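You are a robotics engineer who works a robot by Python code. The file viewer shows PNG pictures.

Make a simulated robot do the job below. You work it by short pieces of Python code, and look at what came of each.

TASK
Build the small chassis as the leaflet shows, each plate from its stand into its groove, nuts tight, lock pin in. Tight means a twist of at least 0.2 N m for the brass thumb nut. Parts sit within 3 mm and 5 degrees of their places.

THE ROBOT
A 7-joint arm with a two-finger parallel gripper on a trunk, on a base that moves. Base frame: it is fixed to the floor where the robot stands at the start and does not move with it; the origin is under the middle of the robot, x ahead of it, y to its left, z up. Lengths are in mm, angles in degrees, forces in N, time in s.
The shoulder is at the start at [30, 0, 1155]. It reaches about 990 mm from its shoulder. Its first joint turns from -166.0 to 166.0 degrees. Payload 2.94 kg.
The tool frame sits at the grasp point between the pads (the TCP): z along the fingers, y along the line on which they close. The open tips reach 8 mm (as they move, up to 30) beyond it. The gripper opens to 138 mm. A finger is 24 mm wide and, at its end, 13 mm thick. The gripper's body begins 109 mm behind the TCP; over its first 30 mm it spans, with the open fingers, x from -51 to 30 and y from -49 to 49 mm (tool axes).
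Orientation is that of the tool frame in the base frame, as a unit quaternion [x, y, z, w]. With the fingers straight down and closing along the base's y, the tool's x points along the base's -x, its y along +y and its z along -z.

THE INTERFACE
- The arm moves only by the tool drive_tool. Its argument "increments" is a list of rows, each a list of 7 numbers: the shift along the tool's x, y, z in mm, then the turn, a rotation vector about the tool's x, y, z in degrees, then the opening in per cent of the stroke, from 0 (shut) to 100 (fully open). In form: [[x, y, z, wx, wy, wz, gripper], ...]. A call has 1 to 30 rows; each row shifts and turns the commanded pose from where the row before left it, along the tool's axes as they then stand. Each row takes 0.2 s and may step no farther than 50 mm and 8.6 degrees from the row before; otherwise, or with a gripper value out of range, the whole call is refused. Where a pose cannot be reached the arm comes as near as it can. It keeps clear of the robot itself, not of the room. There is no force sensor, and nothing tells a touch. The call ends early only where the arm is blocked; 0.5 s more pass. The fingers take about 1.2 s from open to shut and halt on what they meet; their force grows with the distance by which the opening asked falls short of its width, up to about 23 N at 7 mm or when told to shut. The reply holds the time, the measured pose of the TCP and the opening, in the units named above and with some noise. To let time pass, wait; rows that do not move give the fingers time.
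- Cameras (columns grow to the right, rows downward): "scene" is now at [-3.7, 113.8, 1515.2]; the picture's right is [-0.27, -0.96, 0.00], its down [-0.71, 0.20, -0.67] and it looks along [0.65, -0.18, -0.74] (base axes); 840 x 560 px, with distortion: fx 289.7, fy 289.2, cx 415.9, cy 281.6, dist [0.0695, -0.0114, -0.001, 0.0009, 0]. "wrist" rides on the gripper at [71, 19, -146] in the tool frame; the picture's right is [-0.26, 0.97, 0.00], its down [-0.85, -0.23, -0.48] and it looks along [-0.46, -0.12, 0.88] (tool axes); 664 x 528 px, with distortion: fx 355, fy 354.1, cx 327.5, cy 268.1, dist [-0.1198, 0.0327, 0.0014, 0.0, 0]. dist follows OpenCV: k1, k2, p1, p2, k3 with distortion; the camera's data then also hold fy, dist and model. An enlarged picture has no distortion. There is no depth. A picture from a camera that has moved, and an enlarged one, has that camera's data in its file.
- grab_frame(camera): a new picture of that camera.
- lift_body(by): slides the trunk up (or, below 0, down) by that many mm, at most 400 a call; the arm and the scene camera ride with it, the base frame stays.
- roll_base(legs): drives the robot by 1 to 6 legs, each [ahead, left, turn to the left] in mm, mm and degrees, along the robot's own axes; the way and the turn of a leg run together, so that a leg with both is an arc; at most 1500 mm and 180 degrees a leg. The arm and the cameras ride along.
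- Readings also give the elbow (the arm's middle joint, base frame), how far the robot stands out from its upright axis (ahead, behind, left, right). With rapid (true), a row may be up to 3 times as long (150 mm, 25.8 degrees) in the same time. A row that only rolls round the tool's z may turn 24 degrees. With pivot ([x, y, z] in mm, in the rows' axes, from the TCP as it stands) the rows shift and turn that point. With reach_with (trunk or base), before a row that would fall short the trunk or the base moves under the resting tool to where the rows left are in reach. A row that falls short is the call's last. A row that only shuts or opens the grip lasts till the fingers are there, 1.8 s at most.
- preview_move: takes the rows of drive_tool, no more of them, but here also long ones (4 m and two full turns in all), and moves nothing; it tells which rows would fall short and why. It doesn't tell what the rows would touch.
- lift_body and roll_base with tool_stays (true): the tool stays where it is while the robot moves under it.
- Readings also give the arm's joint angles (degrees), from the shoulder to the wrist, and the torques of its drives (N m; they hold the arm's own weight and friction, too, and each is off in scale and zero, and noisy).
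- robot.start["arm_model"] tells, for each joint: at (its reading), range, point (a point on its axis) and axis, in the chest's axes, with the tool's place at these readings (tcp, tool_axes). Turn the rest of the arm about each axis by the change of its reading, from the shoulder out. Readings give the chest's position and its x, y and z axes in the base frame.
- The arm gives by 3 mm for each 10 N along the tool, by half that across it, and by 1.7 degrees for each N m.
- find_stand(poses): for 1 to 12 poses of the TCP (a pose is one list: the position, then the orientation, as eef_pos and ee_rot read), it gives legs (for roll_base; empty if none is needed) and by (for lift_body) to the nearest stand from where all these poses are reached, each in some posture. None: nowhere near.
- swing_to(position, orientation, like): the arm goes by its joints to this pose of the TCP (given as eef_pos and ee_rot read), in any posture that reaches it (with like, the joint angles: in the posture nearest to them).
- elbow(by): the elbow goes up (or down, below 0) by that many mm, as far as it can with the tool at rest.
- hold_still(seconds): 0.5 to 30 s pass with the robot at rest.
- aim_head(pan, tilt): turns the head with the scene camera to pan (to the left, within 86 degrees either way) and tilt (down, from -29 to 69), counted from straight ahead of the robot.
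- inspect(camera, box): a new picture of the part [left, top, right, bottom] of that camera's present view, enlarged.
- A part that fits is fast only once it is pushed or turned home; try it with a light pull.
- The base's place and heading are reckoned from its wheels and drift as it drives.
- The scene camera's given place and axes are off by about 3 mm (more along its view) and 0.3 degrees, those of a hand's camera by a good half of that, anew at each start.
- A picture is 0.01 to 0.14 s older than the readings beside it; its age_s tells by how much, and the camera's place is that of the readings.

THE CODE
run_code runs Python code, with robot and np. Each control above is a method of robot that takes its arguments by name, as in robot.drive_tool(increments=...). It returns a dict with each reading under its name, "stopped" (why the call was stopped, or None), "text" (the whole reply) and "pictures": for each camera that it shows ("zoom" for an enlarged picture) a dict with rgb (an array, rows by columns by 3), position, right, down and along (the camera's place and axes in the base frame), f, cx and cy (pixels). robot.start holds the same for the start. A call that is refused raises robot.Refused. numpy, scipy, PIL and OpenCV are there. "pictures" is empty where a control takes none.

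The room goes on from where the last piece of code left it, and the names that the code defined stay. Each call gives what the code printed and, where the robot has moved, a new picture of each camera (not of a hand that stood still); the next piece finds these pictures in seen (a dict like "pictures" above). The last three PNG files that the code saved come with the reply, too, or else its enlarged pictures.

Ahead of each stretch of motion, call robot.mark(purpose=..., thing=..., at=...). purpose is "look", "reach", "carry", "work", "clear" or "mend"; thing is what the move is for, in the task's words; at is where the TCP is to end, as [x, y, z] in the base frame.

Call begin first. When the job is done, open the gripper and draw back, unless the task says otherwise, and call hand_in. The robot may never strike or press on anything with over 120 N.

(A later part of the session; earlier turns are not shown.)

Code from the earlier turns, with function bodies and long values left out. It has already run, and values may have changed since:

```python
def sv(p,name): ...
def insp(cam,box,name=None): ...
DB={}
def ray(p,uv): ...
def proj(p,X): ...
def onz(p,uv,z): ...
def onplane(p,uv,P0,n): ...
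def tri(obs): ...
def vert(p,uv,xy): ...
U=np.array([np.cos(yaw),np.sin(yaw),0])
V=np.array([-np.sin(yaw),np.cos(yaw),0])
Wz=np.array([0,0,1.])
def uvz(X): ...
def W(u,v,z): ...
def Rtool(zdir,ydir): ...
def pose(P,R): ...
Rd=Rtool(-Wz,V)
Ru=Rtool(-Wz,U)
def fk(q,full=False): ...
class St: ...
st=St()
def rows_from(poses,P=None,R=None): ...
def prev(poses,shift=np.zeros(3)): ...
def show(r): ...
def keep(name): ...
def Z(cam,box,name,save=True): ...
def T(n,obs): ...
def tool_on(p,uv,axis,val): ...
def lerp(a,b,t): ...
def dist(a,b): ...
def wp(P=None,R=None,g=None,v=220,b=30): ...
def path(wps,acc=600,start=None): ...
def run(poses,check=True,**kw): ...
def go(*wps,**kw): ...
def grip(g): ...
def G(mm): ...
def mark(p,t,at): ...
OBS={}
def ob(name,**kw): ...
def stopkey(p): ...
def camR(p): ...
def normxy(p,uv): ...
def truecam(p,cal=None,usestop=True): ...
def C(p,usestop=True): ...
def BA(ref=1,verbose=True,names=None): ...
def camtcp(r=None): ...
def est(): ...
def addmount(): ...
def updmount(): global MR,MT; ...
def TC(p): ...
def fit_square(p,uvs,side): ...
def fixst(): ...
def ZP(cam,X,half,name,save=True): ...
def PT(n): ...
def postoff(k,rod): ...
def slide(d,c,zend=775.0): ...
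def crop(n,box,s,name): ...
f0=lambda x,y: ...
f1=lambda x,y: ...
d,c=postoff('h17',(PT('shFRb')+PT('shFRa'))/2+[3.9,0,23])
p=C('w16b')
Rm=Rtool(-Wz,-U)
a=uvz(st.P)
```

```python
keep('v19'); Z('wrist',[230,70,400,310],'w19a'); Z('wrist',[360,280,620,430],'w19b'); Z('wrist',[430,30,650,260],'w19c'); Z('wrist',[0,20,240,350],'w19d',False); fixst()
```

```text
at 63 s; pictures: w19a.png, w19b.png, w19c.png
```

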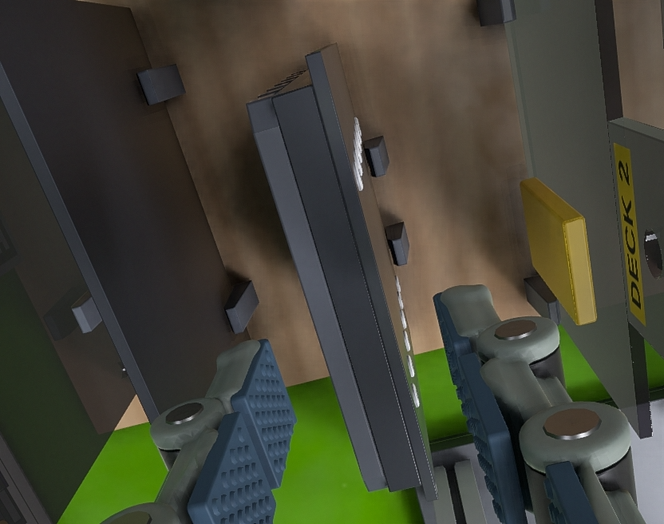

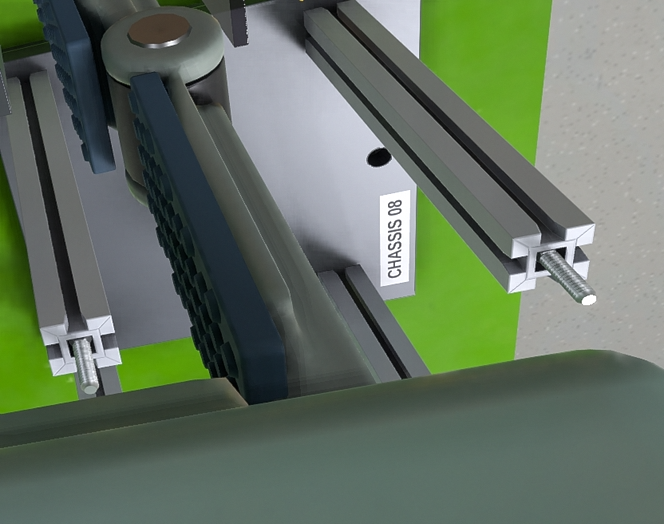

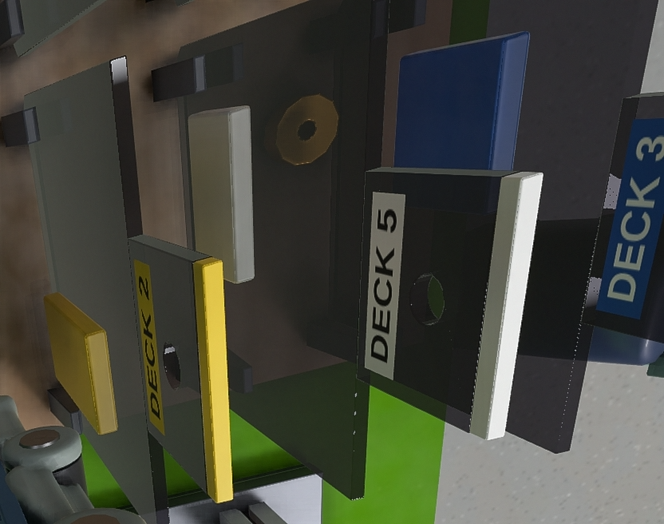

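```python
ob('tFR',w19b=(589,299.5)); ob('tBR',w19b=(90,390)); ob('hole',w19b=(379,157)); ob('clab1',w19b=(410,190)); ob('clab2',w19b=(379,195)); ob('cFL',w19b=(414,295)); ob('nut4',w19c=(307,130))
ob('L_tRf',w19a=(321,50)); ob('L_tLf',w19a=(437,499))
BA(verbose=['L_','t','hole','nut4'])
p=TC('w19a')
zt=st.mP[2]-928
for uv in [(321,50),(306,56),(437,499),(247,102),(369,491)]: print(onz(p,uv,57.5))
```

```text
cost 67.2173139297227 wrist [-0.669  0.476  0.752 -0.134 -0.133  0.114] +- [0.452 0.998 1.773 0.057 0.049 0.046] 
scene [-2.294  1.13  -3.076  0.045 -0.16   0.158] +- [0.981 1.551 1.579 0.074 0.064 0.048] {0: array([-5.323,  2.09 , -0.007]), 1: array([0., 0., 0.])}
big []
nut4 [ 478.1 -134.5  781.7] [0.6 0.5 2. ]
tFL [508.2 231.7 954.6] [1.2 0.8 2.5]
tBL [659.3 231.7 953.2] [0.6 0.6 2.1]
tFR [508.6  55.7 953.3] [0.5 0.5 2. ]
hole [485.9 144.1 776.4] [0.6 0.5 2.1]
tBR [658.8  55.5 953.4] [0.5 0.5 2. ]
top8a [647.8 242.9 937. ] [0.7 0.5 2.2]
L_tLf [662.4 -37.  927.4] [0.5 0.5 2. ]
L_bLf [662.5 -36.9 771.5] [1.1 1.2 4.5]
L_tRf [ 661.4 -171.9  926.7] [0.5 0.5 2.1]
[69.722  8.511 57.5  ]
[69.448  4.6   57.5  ]
[-65.404   7.404  57.5  ]
[ 63.557 -12.749  57.5  ]
[-56.504 -13.281  57.5  ]
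at 63 s; pictures: none, as the robot has not moved
```

```python
go(wp(W(675.3,-104.3,965),v=100,b=10),wp(W(675.3,-104.3,924.5),v=100))
est(); addmount(); updmount()
Z('wrist',[230,20,430,370],'w20a'); fixst()
```

```text
4 rows
t 64.2 stopped None | uvz [ 672.91  -103.466  922.8  ] err [-2.39   0.834 -1.7  ] roterr [ 0.068  0.247 -0.138] gap 41.5
  q [ -8.6  34.3  -4.4 104.    3.8  42.  -94. ] tq [  0.46 -12.3   -0.59  -5.07   0.19   0.01  -0.24] base [158.9, -73.3, -0.1] chest [163.6, -75.3, 1155.7]
  offsets cam [-3.1  0.2 -1.9] eef [-2.4  0.8 -1.7] fk [-2.5 -1.1 -0.5]
at 64 s; pictures: scene, wrist, w20a.png
```

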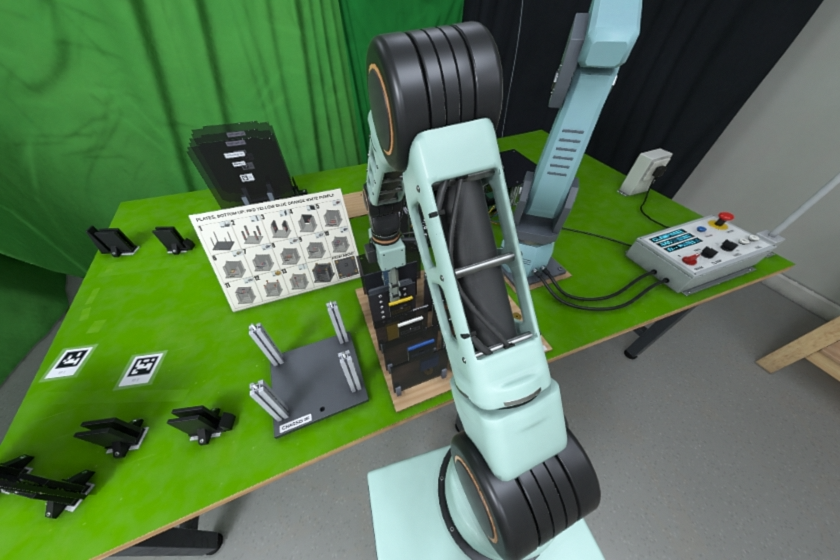

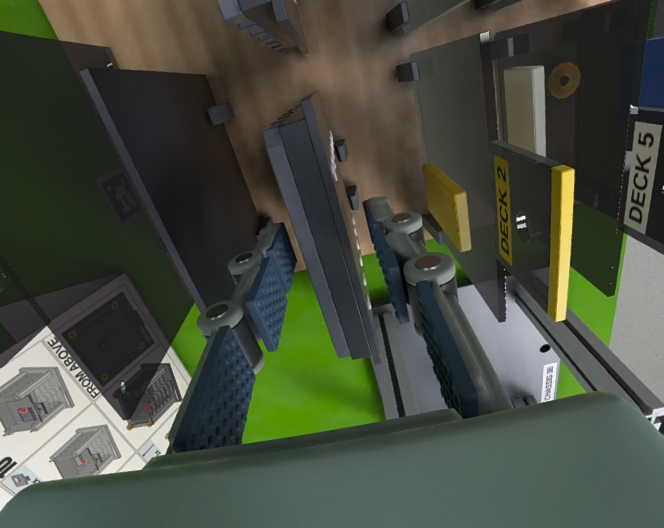

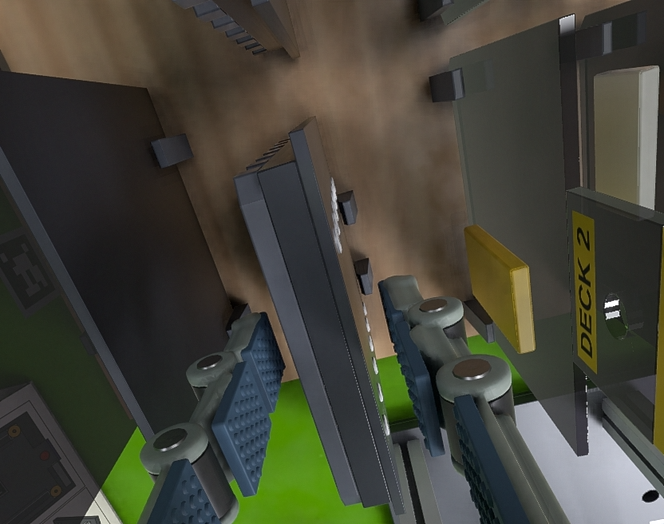

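```python
keep('v20'); fixst()
p=TC('w20a'); c=np.array([onz(p,uv,-4.5) for uv in [(303,129),(403,513),(234,178),(344,505)]]); print(c)
m=c.mean(0)
P=st.P+st.R@np.array([0,m[1]+0.3,0])
run([(P,st.R,G(30)),(P,st.R,0.)],check=False)
est(); addmount(); updmount()
Z('wrist',[255,70,345,170],'w21a'); Z('wrist',[310,290,410,385],'w21b'); fixst()
```

```text
[[ 67.289  11.106  -4.5  ]
 [-66.874  10.037  -4.5  ]
 [ 61.004  -9.793  -4.5  ]
 [-57.157 -10.382  -4.5  ]]
t 65.2 stopped None | uvz [ 672.711 -103.444  923.   ] err [-2.047  0.856 -1.5  ] roterr [-0.009  0.162 -0.138] gap 22.2
  q [ -8.6  34.3  -4.4 104.    3.8  41.9 -94. ] tq [  0.27 -11.98  -0.82  -5.65   0.14   0.15  -0.2 ] base [158.9, -73.3, -0.1] chest [163.6, -75.3, 1155.7]
  offsets cam [-2.6  0.1 -1.7] eef [-2.   0.9 -1.5] fk [-1.5 -1.2 -0.5]
at 65 s; pictures: scene, wrist, w21a.png, w21b.png
```

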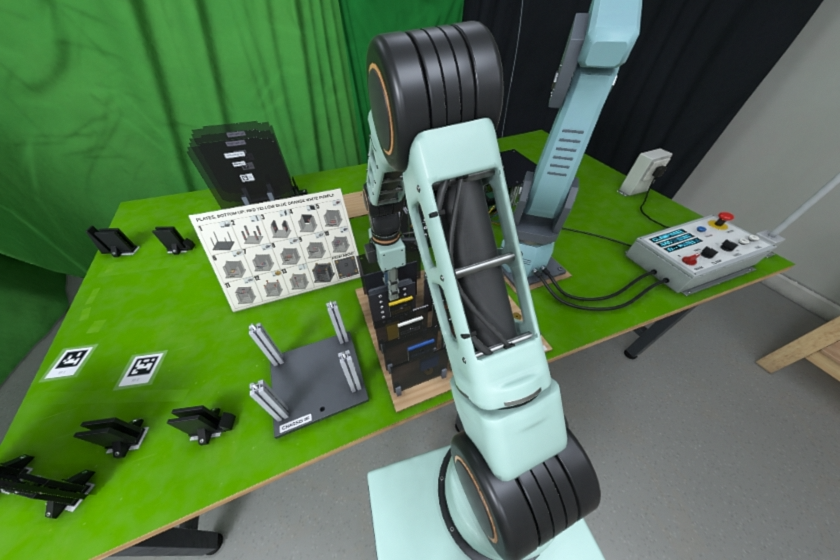

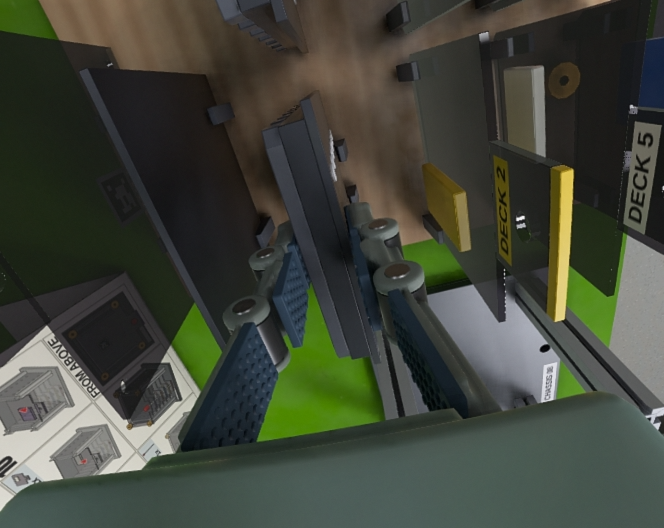

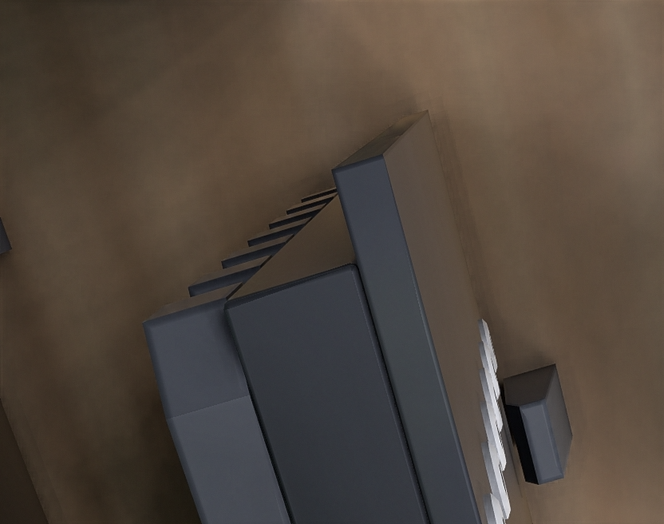

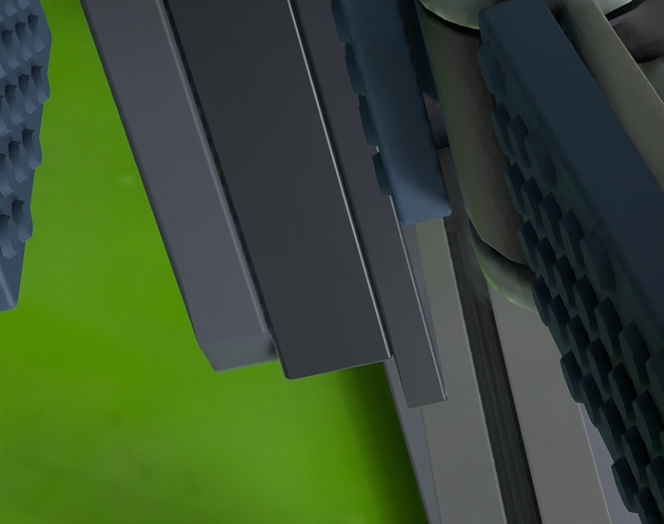

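```python
mark('carry','left side panel',W(584,223,1100))
a=uvz(st.P)
go(wp(W(a[0],a[1],1000),v=120,b=10),wp(W(a[0],a[1],1140),v=200,b=50),wp(W(585,223.5,1140),Rd,b=20),wp(W(585,223.5,1101),v=80))
est(); addmount(); updmount()
Z('wrist',[255,60,365,170],'w22a'); ZP('scene',W(517,232,945),28,'s22a'); ZP('scene',W(650,232,945),28,'s22b'); Z('wrist',[310,290,410,385],'w22b',False); fixst()
```

```text
21 rows
t 69.9 stopped None | uvz [ 582.106  221.36  1100.4  ] err [-2.894 -2.14  -0.6  ] roterr [0.216 0.242 0.009] gap 22.2
  q [-48.8  23.1  -5.3  89.2   2.5  67.8  36.6] tq [ -0.24 -13.09  -0.74  -8.64   0.07  -0.08  -0.15] base [158.9, -73.2, -0.1] chest [163.8, -75.1, 1155.7]
  offsets cam [-2.4 -0.6  0.3] eef [-2.9 -2.1 -0.6] fk [-2.8 -1.4 -0. ]
at 70 s; pictures: scene, wrist, w22a.png, s22a.png, s22b.png
```

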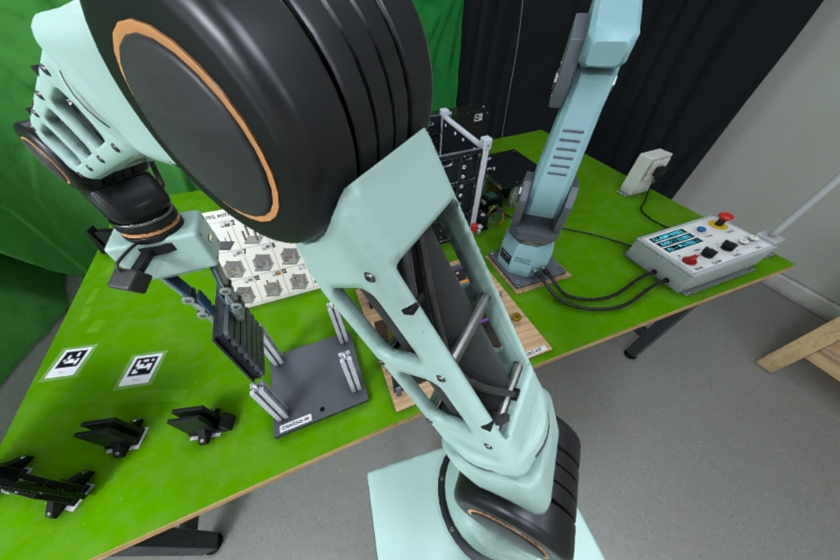

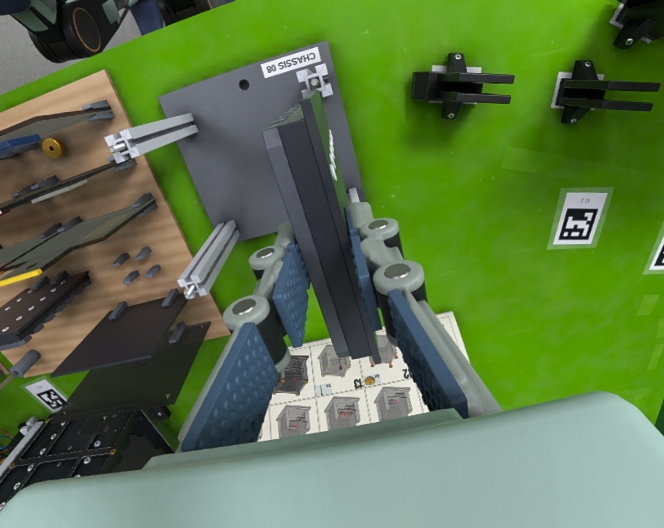

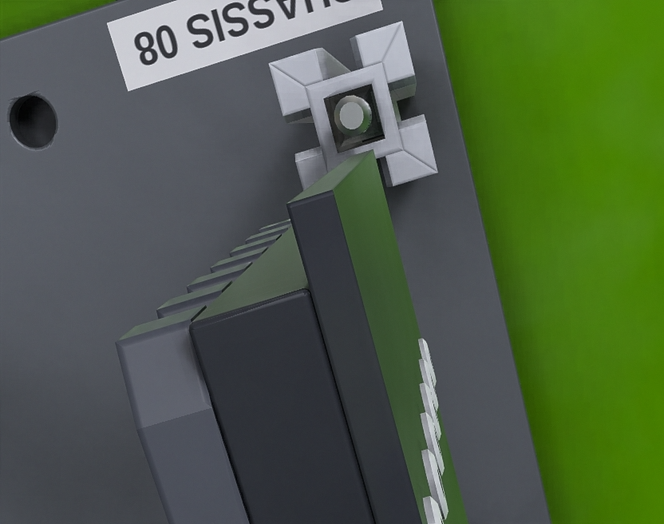

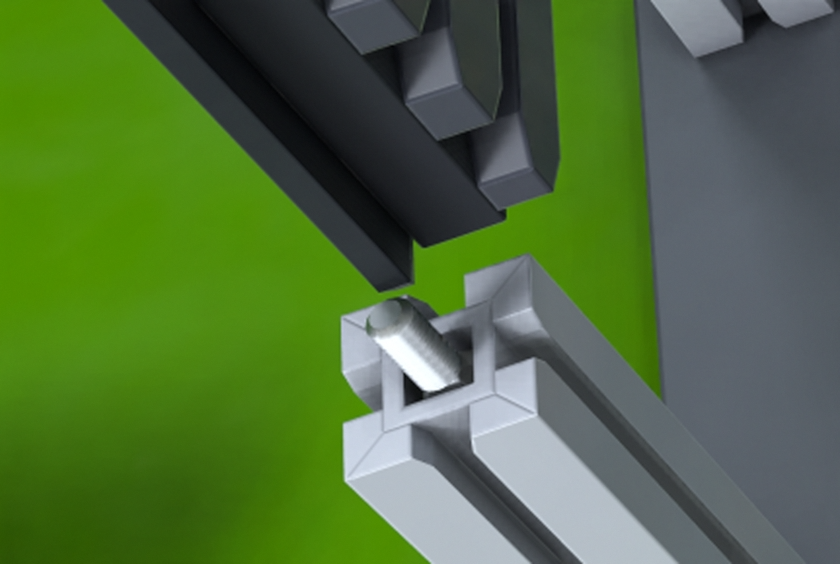

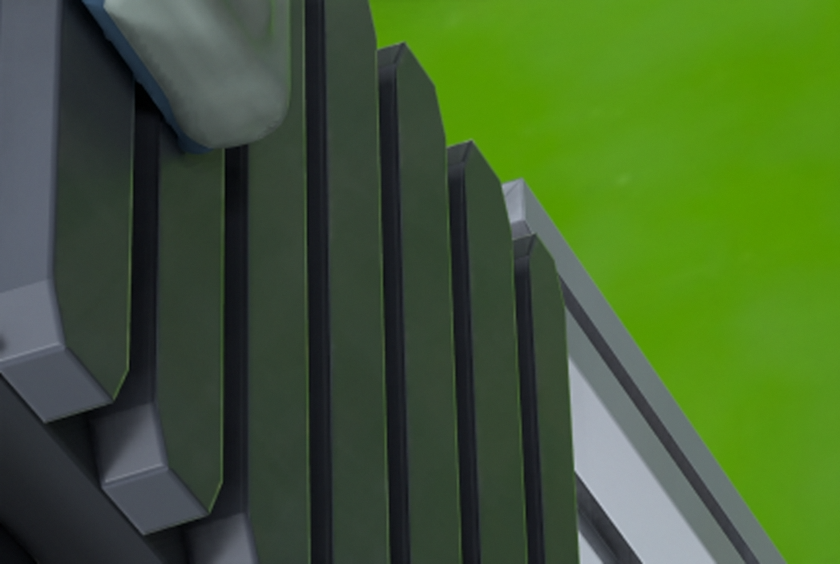

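```python
keep('v22'); fixst()
ob('h22o',w22a=(373,150),s22a=(380,292)); ob('tFL',w22a=(352,116),s22a=(385,319)); ob('qFLa',w22a=(403,21),s22a=(345,481)); ob('qFLb',w22a=(269,63),s22a=(536,416)); ob('qFLc',w22a=(438,173),s22a=(342,316))
ob('hole',w22a=(33,122)); ob('clab1',w22a=(107,23)); ob('clab2',w22a=(129,90))
BA(verbose=['h22','t','qFL'])
z=PT('h22o')[2]
print('inner',uvz(onz(C('s22a'),(413,284),z)))
p=C('w22a'); zt=z+159
print('top front',uvz(onz(p,(333,190),zt)),uvz(onz(p,(287,204),zt)))
p=C('w22b'); print('top back',uvz(onz(p,(447,400),zt)),uvz(onz(p,(409,407),zt)))
```

```text
cost 70.46336442051924 wrist [-0.683  0.478  0.771 -0.137 -0.125  0.113] +- [0.451 0.996 1.772 0.056 0.048 0.046] 
scene [-2.302  1.034 -3.04   0.041 -0.163  0.158] +- [0.971 1.546 1.573 0.073 0.063 0.048] {0: array([-5.447,  2.03 , -0.001]), 1: array([0., 0., 0.])}
big []
tFL [509.1 232.1 953.4] [0.6 0.5 2. ]
tBL [659.2 231.7 953.2] [0.6 0.6 2.1]
tFR [508.6  55.7 953.3] [0.5 0.5 2. ]
tBR [658.8  55.6 953.4] [0.5 0.5 2. ]
top8a [647.7 242.9 937.1] [0.7 0.5 2.2]
h22o [514.9 234.  950.1] [0.6 0.5 2.1]
qFLa [497.5 244.  936.6] [0.6 0.5 2.1]
qFLb [497.4 220.  936.8] [0.6 0.5 2.1]
qFLc [521.6 243.8 936.7] [0.6 0.5 2.1]
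inner [514.456 229.843 950.119]
top front [ 515.431  234.016 1109.119] [ 515.421  230.174 1109.119]
top back [ 646.393  234.011 1109.119] [ 646.304  230.302 1109.119]
at 70 s; pictures: none, as the robot has not moved
```

```python
a=uvz(st.P)
go(wp(W(a[0]+2.2,a[1],a[2]-7),v=40,b=3),wp(W(a[0]+2.2,a[1],a[2]-30),v=30))
est()
Z('wrist',[255,60,365,170],'w23a'); ZP('scene',W(560,232,945),45,'s23a'); fixst()
```

```text
6 rows
t 71.4 stopped None | uvz [ 585.717  222.168 1070.6  ] err [-1.483 -1.332 -0.4  ] roterr [0.    0.    0.123] gap 22.2
  q [-48.7  25.   -5.2  91.4   2.4  63.7  36.5] tq [  0.09 -13.54  -1.01  -8.67  -0.06  -0.23  -0.12] base [158.9, -73.3, -0.1] chest [163.8, -75.1, 1155.7]
  offsets cam [-1.5 -0.5 -1.6] eef [-1.5 -1.3 -0.4] fk [-2.2 -1.1  0.3]
at 71 s; pictures: scene, wrist, w23a.png, s23a.png
```

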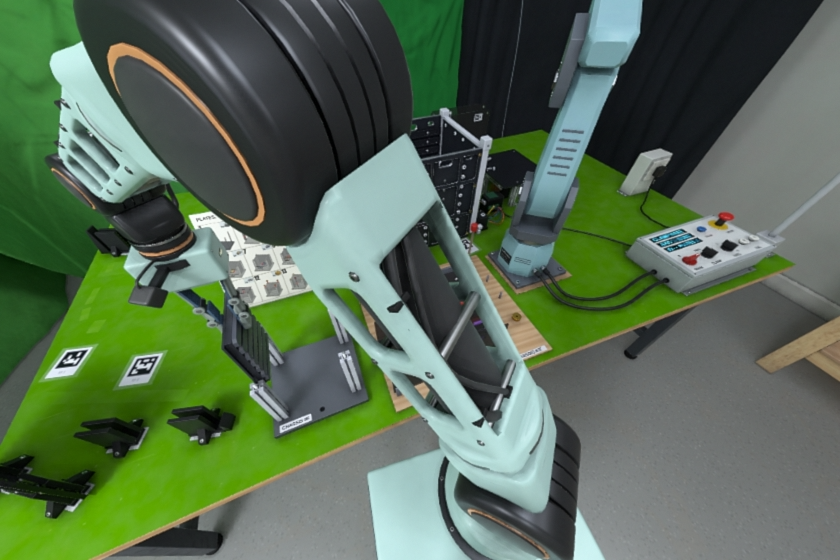

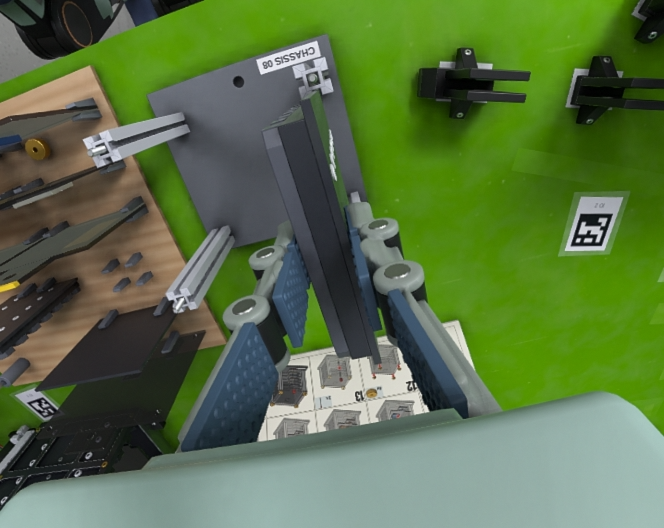

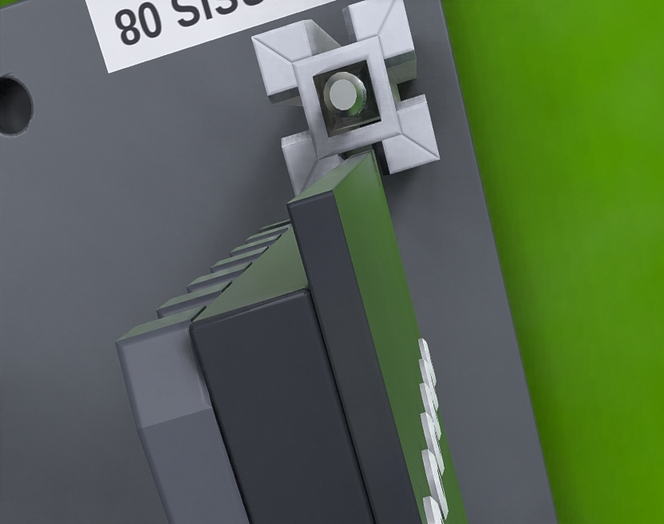

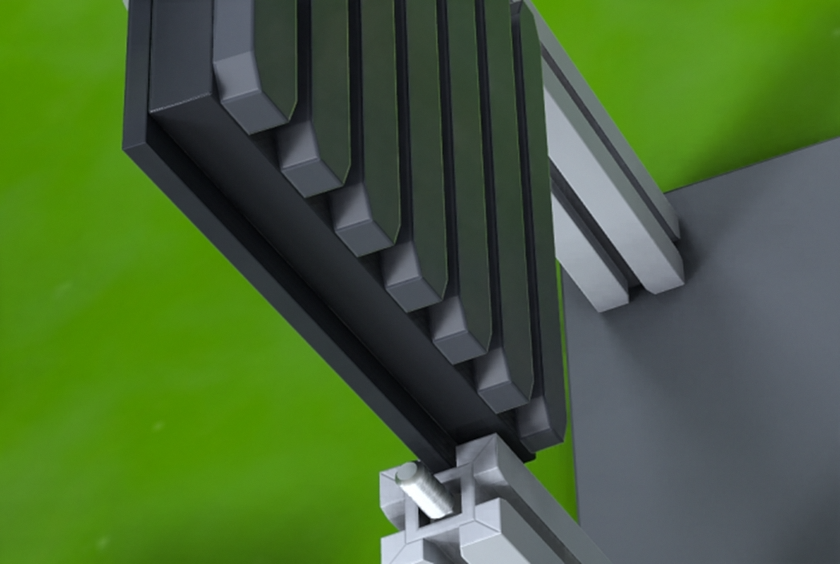

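```python
print(uvz(onplane(C('s22a'),(424,247),W(521.4,0,0),U)),uvz(onplane(C('s22a'),(506,219),W(521.4,0,0),U)))
a=uvz(st.P)
go(wp(W(a[0]-0.3,a[1],940),v=100,b=5),wp(W(a[0]-0.3,a[1],925.5),v=30))
est()
ZP('scene',W(560,222,850),50,'s24a'); fixst()
```

```text
[521.4   229.493 946.859] [521.4   219.078 946.935]
10 rows
t 73.6 stopped None | uvz [584.513 222.201 931.   ] err [-2.387 -1.299  5.5  ] roterr [ 0.006 -0.114  0.238] gap 22.2
  q [-48.9  36.3  -5.4  98.6   4.5  45.2  34.9] tq [ 2.06 -9.33 -1.44 -5.59 -0.1  -1.51 -0.26] base [158.9, -73.3, -0.1] chest [163.2, -75.2, 1156.1]
  offsets cam [-0.1 -0.6  6.6] eef [-2.4 -1.3  5.5] fk [-1.8  0.4  6.7]
at 74 s; pictures: scene, wrist, s24a.png
```

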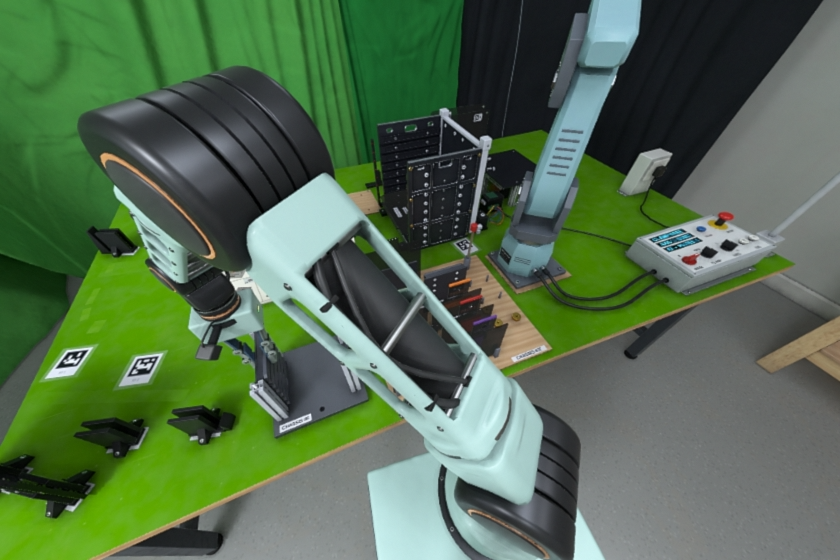

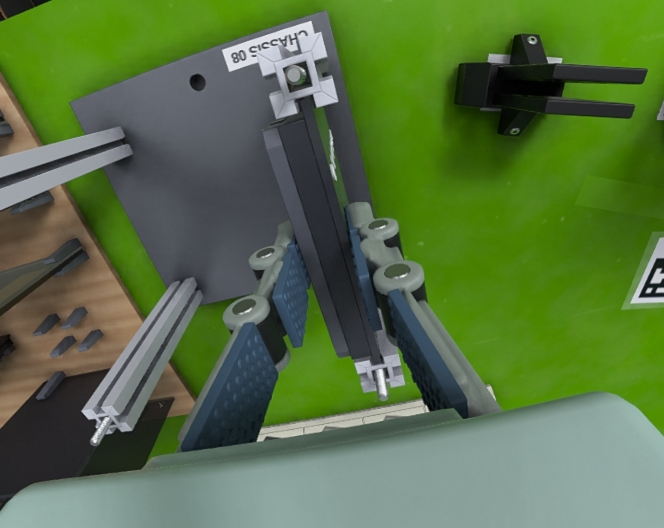

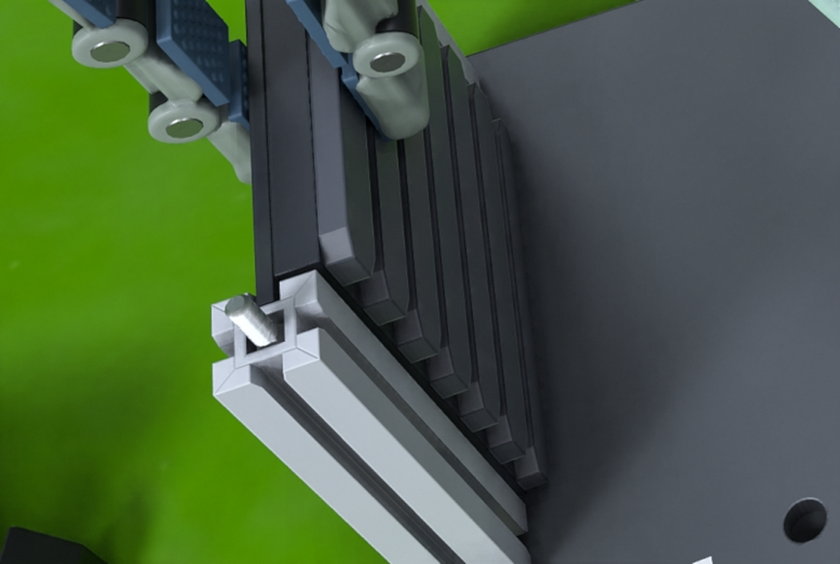

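```python
keep('v24'); fixst()
mark('clear','left side panel',W(585,223,1020))
run([(st.P+5.5*Wz,st.R,0.),(st.P+5.5*Wz,st.R,G(42))],check=False)
mark('reach','right side panel',W(674.5,-266,924.5))
a=uvz(st.P)
go(wp(W(a[0],a[1],1020),v=200,b=40),wp(W(674.5,-266,1020),Ru,b=30),wp(W(674.5,-266,924.5),v=110))
est(); addmount(); updmount()
Z('wrist',[230,20,430,370],'w25a'); fixst()
```

```text
t 74.5 stopped None | uvz [586.5   223.792 930.7  ] err [-0.4    0.292 -0.3  ] roterr [ 0.006 -0.114  0.238] gap 41.7
  q [-48.7  36.3  -5.4  98.6   4.5  45.2  34.7] tq [ -0.17 -12.67  -0.95  -5.91   0.13   0.23  -0.13] base [158.9, -73.2, -0.1] chest [164.0, -75.0, 1154.1]
19 rows
t 78.7 stopped None | uvz [ 673.709 -266.639  924.1  ] err [-0.791 -0.639 -0.4  ] roterr [ 0.247 -0.068  0.024] gap 41.7
  q [ -7.9  41.  -28.7  97.5  25.3  48.1  51.6] tq [ -0.2  -12.88  -2.65  -5.23   0.2    0.02  -0.15] base [158.9, -73.3, -0.1] chest [164.0, -75.1, 1154.3]
  offsets cam [-1.6 -1.1  0.3] eef [-0.8 -0.6 -0.4] fk [-1.  -0.6 -1.3]
at 79 s; pictures: scene, wrist, w25a.png
```

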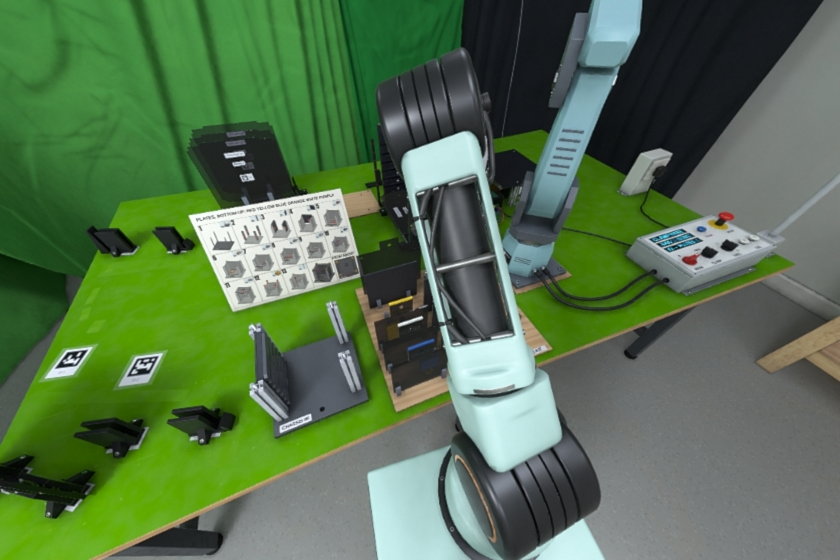

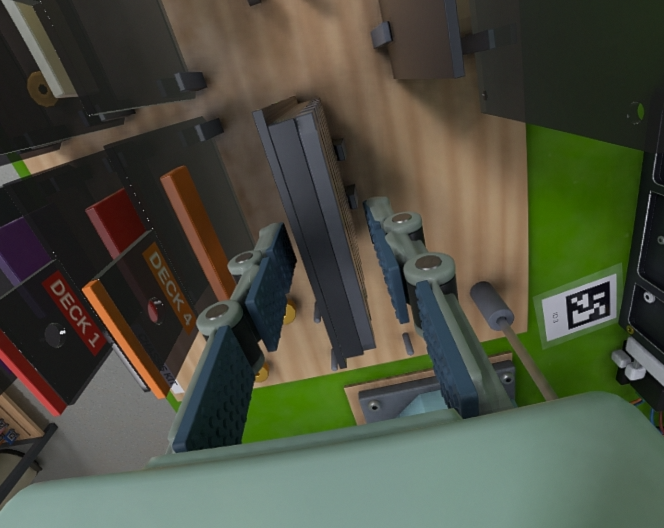

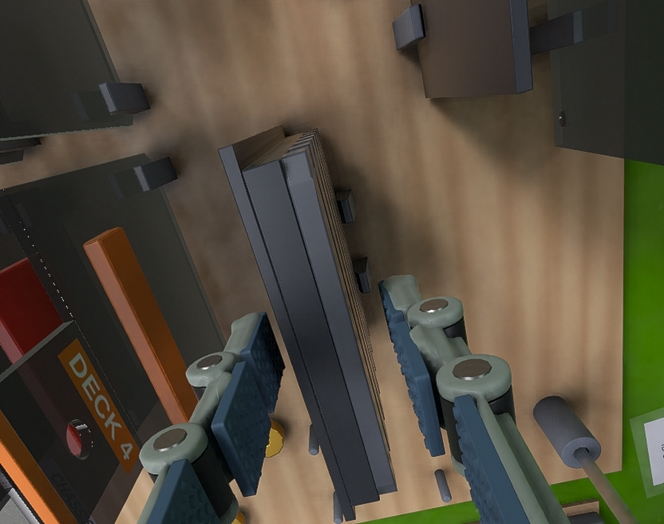

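```python
keep('v25'); Z('wrist',[0,150,230,430],'w25b',False); Z('wrist',[440,240,640,400],'w25c',False); fixst()
p=TC('w25a'); c=np.array([onz(p,uv,-4) for uv in [(219,150),(346,521),(305,150),(397,489)]]); print(c)
m=c.mean(0)
P=st.P+st.R@np.array([0,m[1]+0.3,0])
run([(P,st.R,G(30)),(P,st.R,0.)],check=False)
mark('carry','right side panel',W(585.5,65.5,1100))
a=uvz(st.P)
go(wp(W(a[0],a[1],1000),v=120,b=10),wp(W(a[0],a[1],1142),v=200,b=50),wp(W(586,66,1142),Rd,b=20),wp(W(586,66,1100),v=80))
est(); addmount(); updmount()
Z('wrist',[235,60,345,170],'w26a'); ZP('scene',W(517,56,945),28,'s26a'); ZP('scene',W(650,56,945),28,'s26b'); Z('wrist',[310,290,410,385],'w26b',False); fixst()
```

```text
[[ 68.318 -11.2    -4.   ]
 [-65.753 -11.695  -4.   ]
 [ 62.433  10.234  -4.   ]
 [-55.336  10.277  -4.   ]]
t 79.6 stopped None | uvz [ 673.632 -266.429  924.1  ] err [-0.572 -0.429 -0.4  ] roterr [ 0.247 -0.068  0.024] gap 21.9
  q [ -7.9  41.  -28.7  97.5  25.3  48.1  51.6] tq [  0.31 -12.6   -2.64  -5.31   0.22  -0.01  -0.21] base [158.9, -73.3, -0.1] chest [163.9, -75.1, 1154.3]
21 rows
t 84.2 stopped None | uvz [ 585.441   64.748 1099.   ] err [-0.559 -1.252 -1.   ] roterr [ 0.216  0.241 -0.226] gap 21.9
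  q [-35.9  11.6  -9.  105.8   2.3  62.9  20. ] tq [ 0.27 -9.9  -0.75 -8.75  0.11  0.24 -0.12] base [158.9, -73.3, -0.1] chest [164.2, -74.9, 1154.3]
  offsets cam [-1.5  0.  -2.5] eef [-0.6 -1.3 -1. ] fk [-0.9 -1.3 -1.6]
at 84 s; pictures: scene, wrist, w26a.png, s26a.png, s26b.png
```

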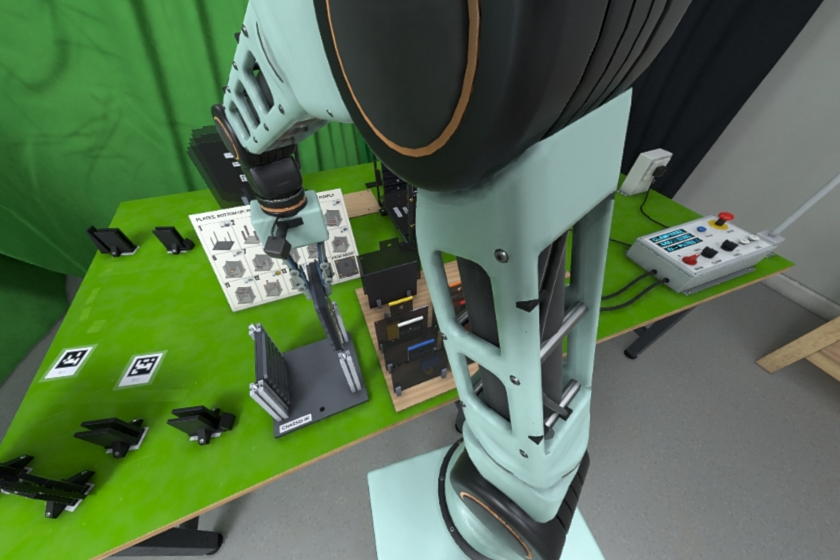

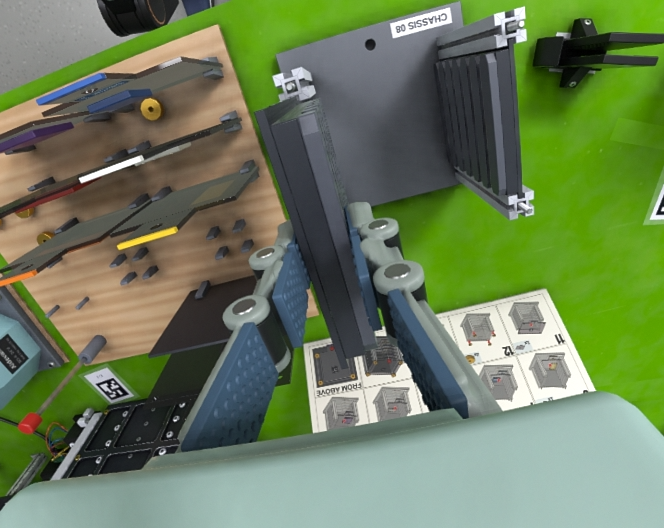

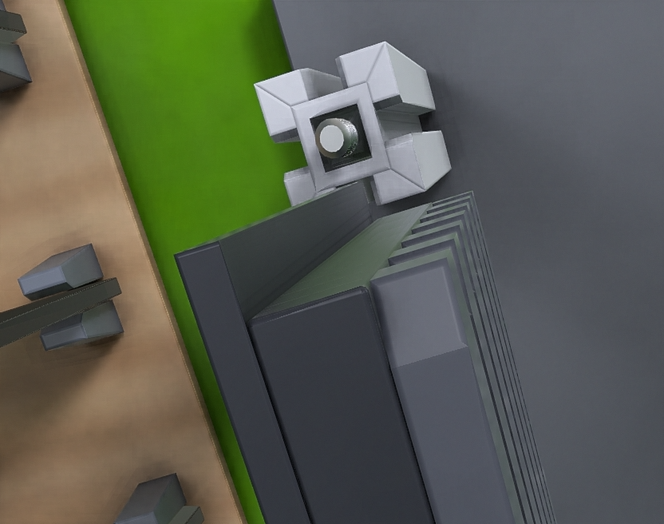

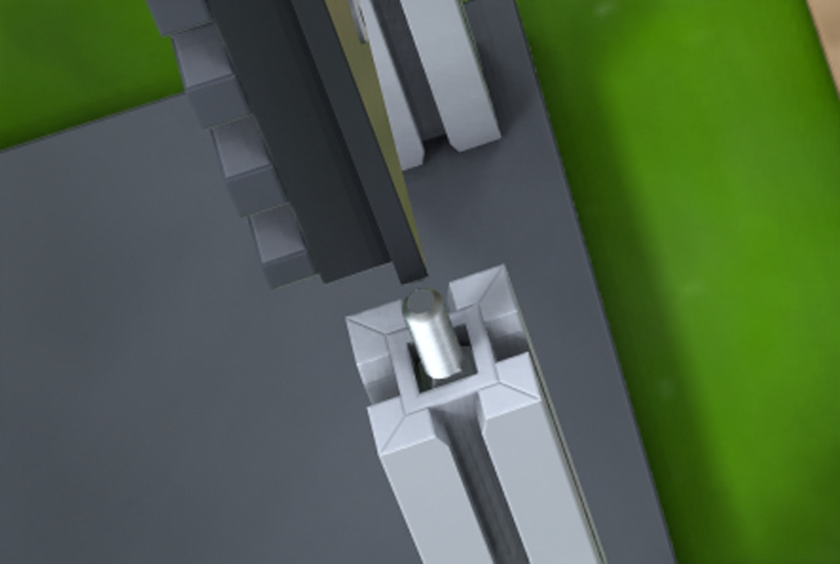

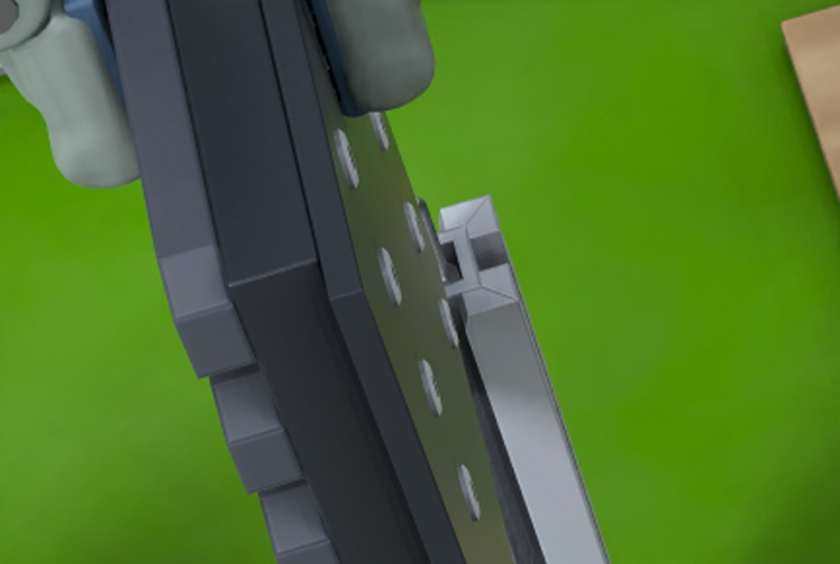

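```python
keep('v26'); fixst()
ob('h26i',w26a=(358,180),s26a=(402,284)); ob('tFR',w26a=(331,139),s26a=(422,302)); ob('qFRa',w26a=(385,41),s26a=(382,457)); ob('qFRb',w26a=(254,83),s26a=(541,401)); ob('qFRc',w26a=(425,191),s26a=(346,317))
ob('h26t',w26a=(175,255),s26b=(362,292)); ob('h26u',w26a=(218,240),s26b=(331,299))
ob('hole',v26_w=(370.3,44.7))
BA(verbose=['h26','t','qFR'])
zt=PT('h26t')[2]
p=C('w26b'); print(DB['w26b']['f'])
sv(DB['w26b'],'w26b.png')
```

```text
cost 74.61916065608835 wrist [-0.738  0.586  0.774 -0.133 -0.119  0.113] +- [0.45  0.997 1.776 0.055 0.048 0.046] 
scene [-2.693  1.134 -3.058  0.051 -0.141  0.158] +- [0.942 1.542 1.575 0.072 0.061 0.048] {0: array([-5.433,  2.052, -0.003]), 1: array([0., 0., 0.])}
big []
tFL [509.1 232.2 953.4] [0.6 0.5 2. ]
tBL [659.3 231.8 953.2] [0.6 0.6 2.1]
tFR [508.6  55.8 953.4] [0.5 0.5 2. ]
tBR [658.9  55.6 953.5] [0.5 0.5 2. ]
top8a [647.7 242.9 937.2] [0.7 0.5 2.2]
h26i [515.7  57.9 948.6] [0.5 0.5 2.1]
qFRa [496.7  67.8 936. ] [0.5 0.5 2.1]
qFRb [496.6  44.1 936.4] [0.5 0.5 2.1]
qFRc [520.6  67.7 936.8] [0.5 0.5 2.1]
h26t [ 516.2   54.8 1102.5] [0.5 0.5 2. ]
h26u [ 516.1   58.7 1102.8] [0.5 0.5 2. ]
1909.2
at 84 s; pictures: w26b.png
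```

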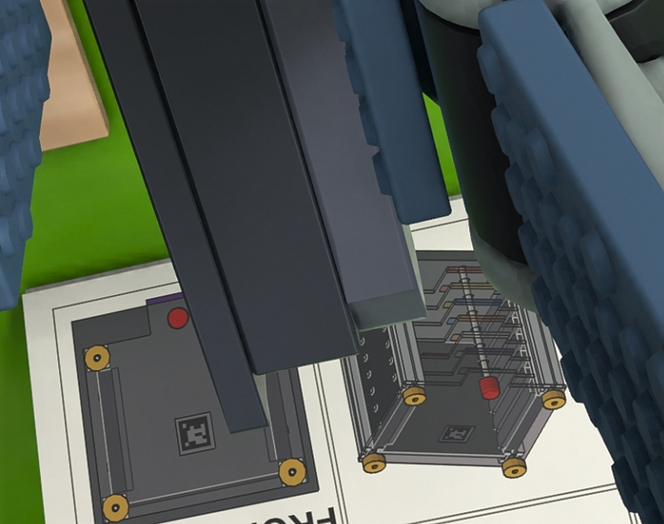

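```python
print('top back',uvz(onz(p,(231,433),zt)),uvz(onz(p,(268,426),zt)))
a=uvz(st.P)
go(wp(W(a[0]+1.0,a[1]-0.2,a[2]-6),v=40,b=3),wp(W(a[0]+1.0,a[1]-0.2,a[2]-28),v=30))
assert abs(st.mP[2]-st.P[2])<2.6
a=uvz(st.P)
go(wp(W(a[0],a[1]-0.4,942),v=100,b=5),wp(W(a[0],a[1]-0.4,929.5),v=30))
est()
ZP('scene',W(560,60,870),50,'s27a'); fixst()
```

```text
top back [ 649.606   53.951 1102.533] [ 649.697   57.718 1102.533]
5 rows
t 85.6 stopped None | uvz [ 584.745   64.825 1071.4  ] err [-2.255 -0.975 -0.6  ] roterr [-0.006  0.114 -0.112] gap 21.9
  q [-39.1  13.5 -12.6 108.1   3.5  58.8  18.9] tq [ 0.55 -9.99 -0.99 -8.58  0.04 -0.58 -0.17] base [158.9, -73.3, -0.1] chest [164.0, -74.9, 1153.9]
10 rows
t 87.7 stopped None | uvz [585.452  64.847 931.4  ] err [-1.548 -0.553  1.9  ] roterr [-0.006  0.114 -0.112] gap 21.9
  q [-36.3  27.2  -9.8 115.6   7.3  37.9  15.7] tq [ 0.56 -9.25 -1.08 -6.88  0.06 -1.97 -0.19] base [158.9, -73.3, -0.1] chest [162.0, -75.4, 1154.8]
  offsets cam [-2.5 -0.2  3. ] eef [-1.5 -0.6  1.9] fk [-2.4 -0.7  2.3]
at 88 s; pictures: scene, wrist, s27a.png
```

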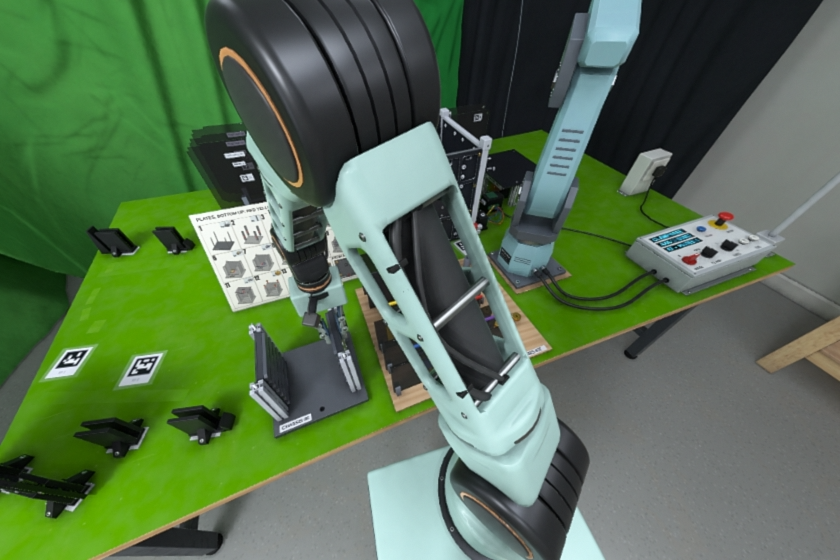

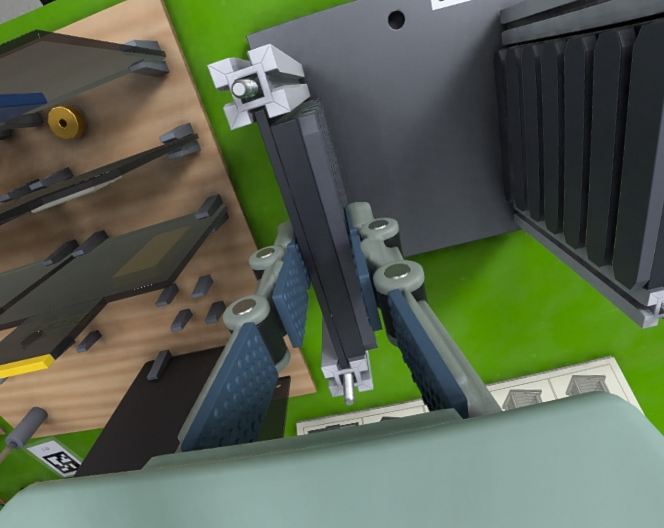

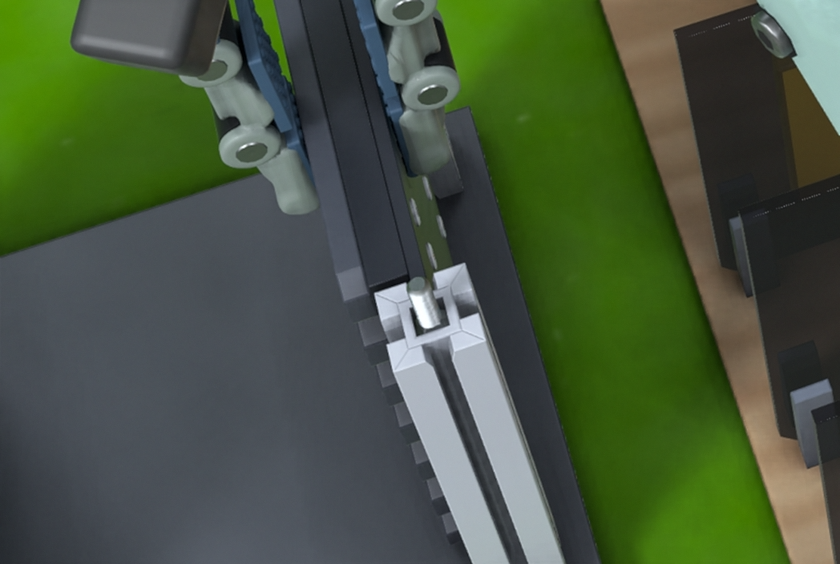

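```python
keep('v27'); Z('wrist',[470,0,664,340],'w27b'); Z('scene',[352,232,430,312],'s27c'); fixst(); sv(DB['w19d'],'w19d.png')
```

```text
at 88 s; pictures: w27b.png, s27c.png, w19d.png
```

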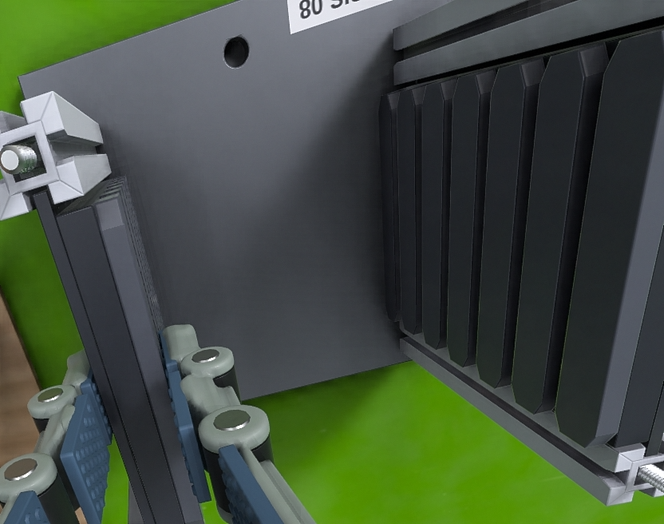

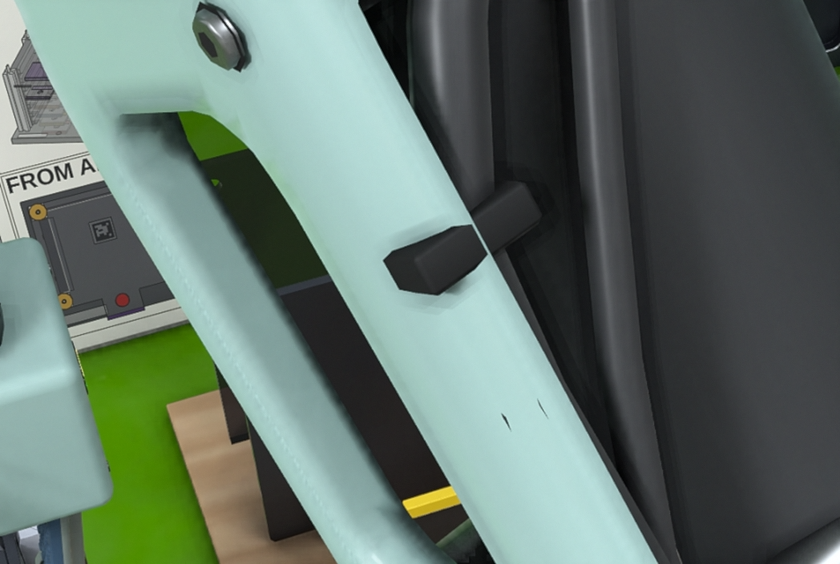

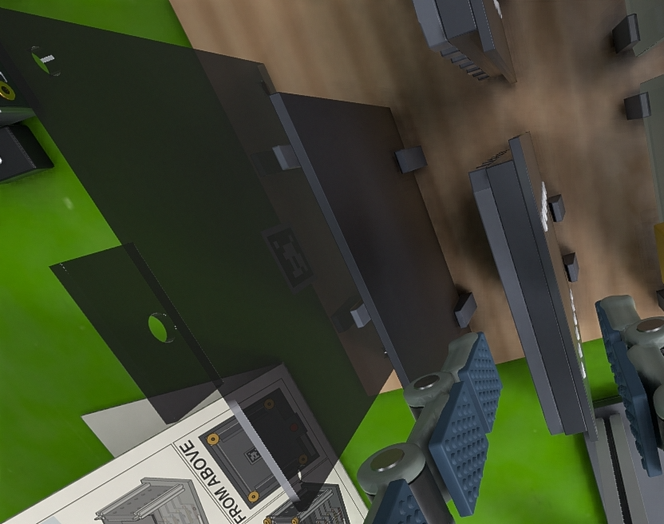

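```python
OBS['bk2']=dict(w19d=(280,93),w25a=(516,93),s0g=(643,191)); ob('bk2b',w19d=(269,96),w25a=(532,92),s0g=(641,184))
ob('hole',w27b=(236,52)); ob('tFR',w27b=(9,159))
BA(verbose=['bk'])
u0=PT('bk2')[0]
print(uvz(onplane(C('s0g'),(171,304),W(u0,0,0),U)),uvz(onplane(C('s5a'),(683,68),W(u0,0,0),U)))
mark('clear','right side panel',W(586,65,1020))
run([(st.P+2*Wz,st.R,G(40))],check=False)
mark('reach','back panel',W(741,-127,924))
a=uvz(st.P)
go(wp(W(a[0],a[1],1020),v=200,b=40),wp(W(741.5,-126.5,1020),Ru,G(26),b=20),wp(W(741.5,-126.5,975),v=110))
est(); addmount(); updmount()
Z('wrist',[230,20,430,370],'w28a'); fixst()
```

```text
cost 78.27898061714032 wrist [-0.702  0.521  0.722 -0.119 -0.118  0.105] +- [0.362 0.959 1.751 0.054 0.047 0.045] 
scene [-2.548  1.147 -3.205  0.041 -0.15   0.145] +- [0.906 1.528 1.534 0.073 0.061 0.048] {0: array([-5.467,  1.933,  0.005]), 1: array([0., 0., 0.])}
big []
bk1 [735.7 -45.7 931.2] [3.  0.5 3.4]
bk2 [ 737.4 -206.4  927.3] [0.6 0.4 2.2]
bk2b [ 741.4 -207.   927.1] [0.6 0.4 2.2]
[737.428 -45.735 928.472] [737.428 -46.073 927.492]
t 88.5 stopped None | uvz [587.814  65.291 930.4  ] err [ 0.814 -0.109 -1.1  ] roterr [ 0.     0.    -0.112] gap 39.6
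  q [-36.3  27.3  -9.8 115.6   7.3  37.7  15.6] tq [ -0.04 -10.81  -0.97  -4.78   0.14   0.09  -0.18] base [158.9, -73.2, -0.1] chest [164.2, -74.9, 1153.6]
17 rows
t 92.6 stopped None | uvz [ 740.401 -128.222  975.1  ] err [-1.099 -1.722  0.1  ] roterr [0.076 0.085 0.186] gap 26.0
  q [-23.3  41.8 -30.6  86.4  23.6  58.4  70.2] tq [  0.05 -12.96  -3.01  -6.23   0.16   0.06  -0.15] base [158.9, -73.3, -0.1] chest [164.2, -74.9, 1154.0]
  offsets cam [-2.9 -0.9 -0.2] eef [-1.1 -1.7  0.1] fk [-1.  -1.7 -1.5]
at 93 s; pictures: scene, wrist, w28a.png
```

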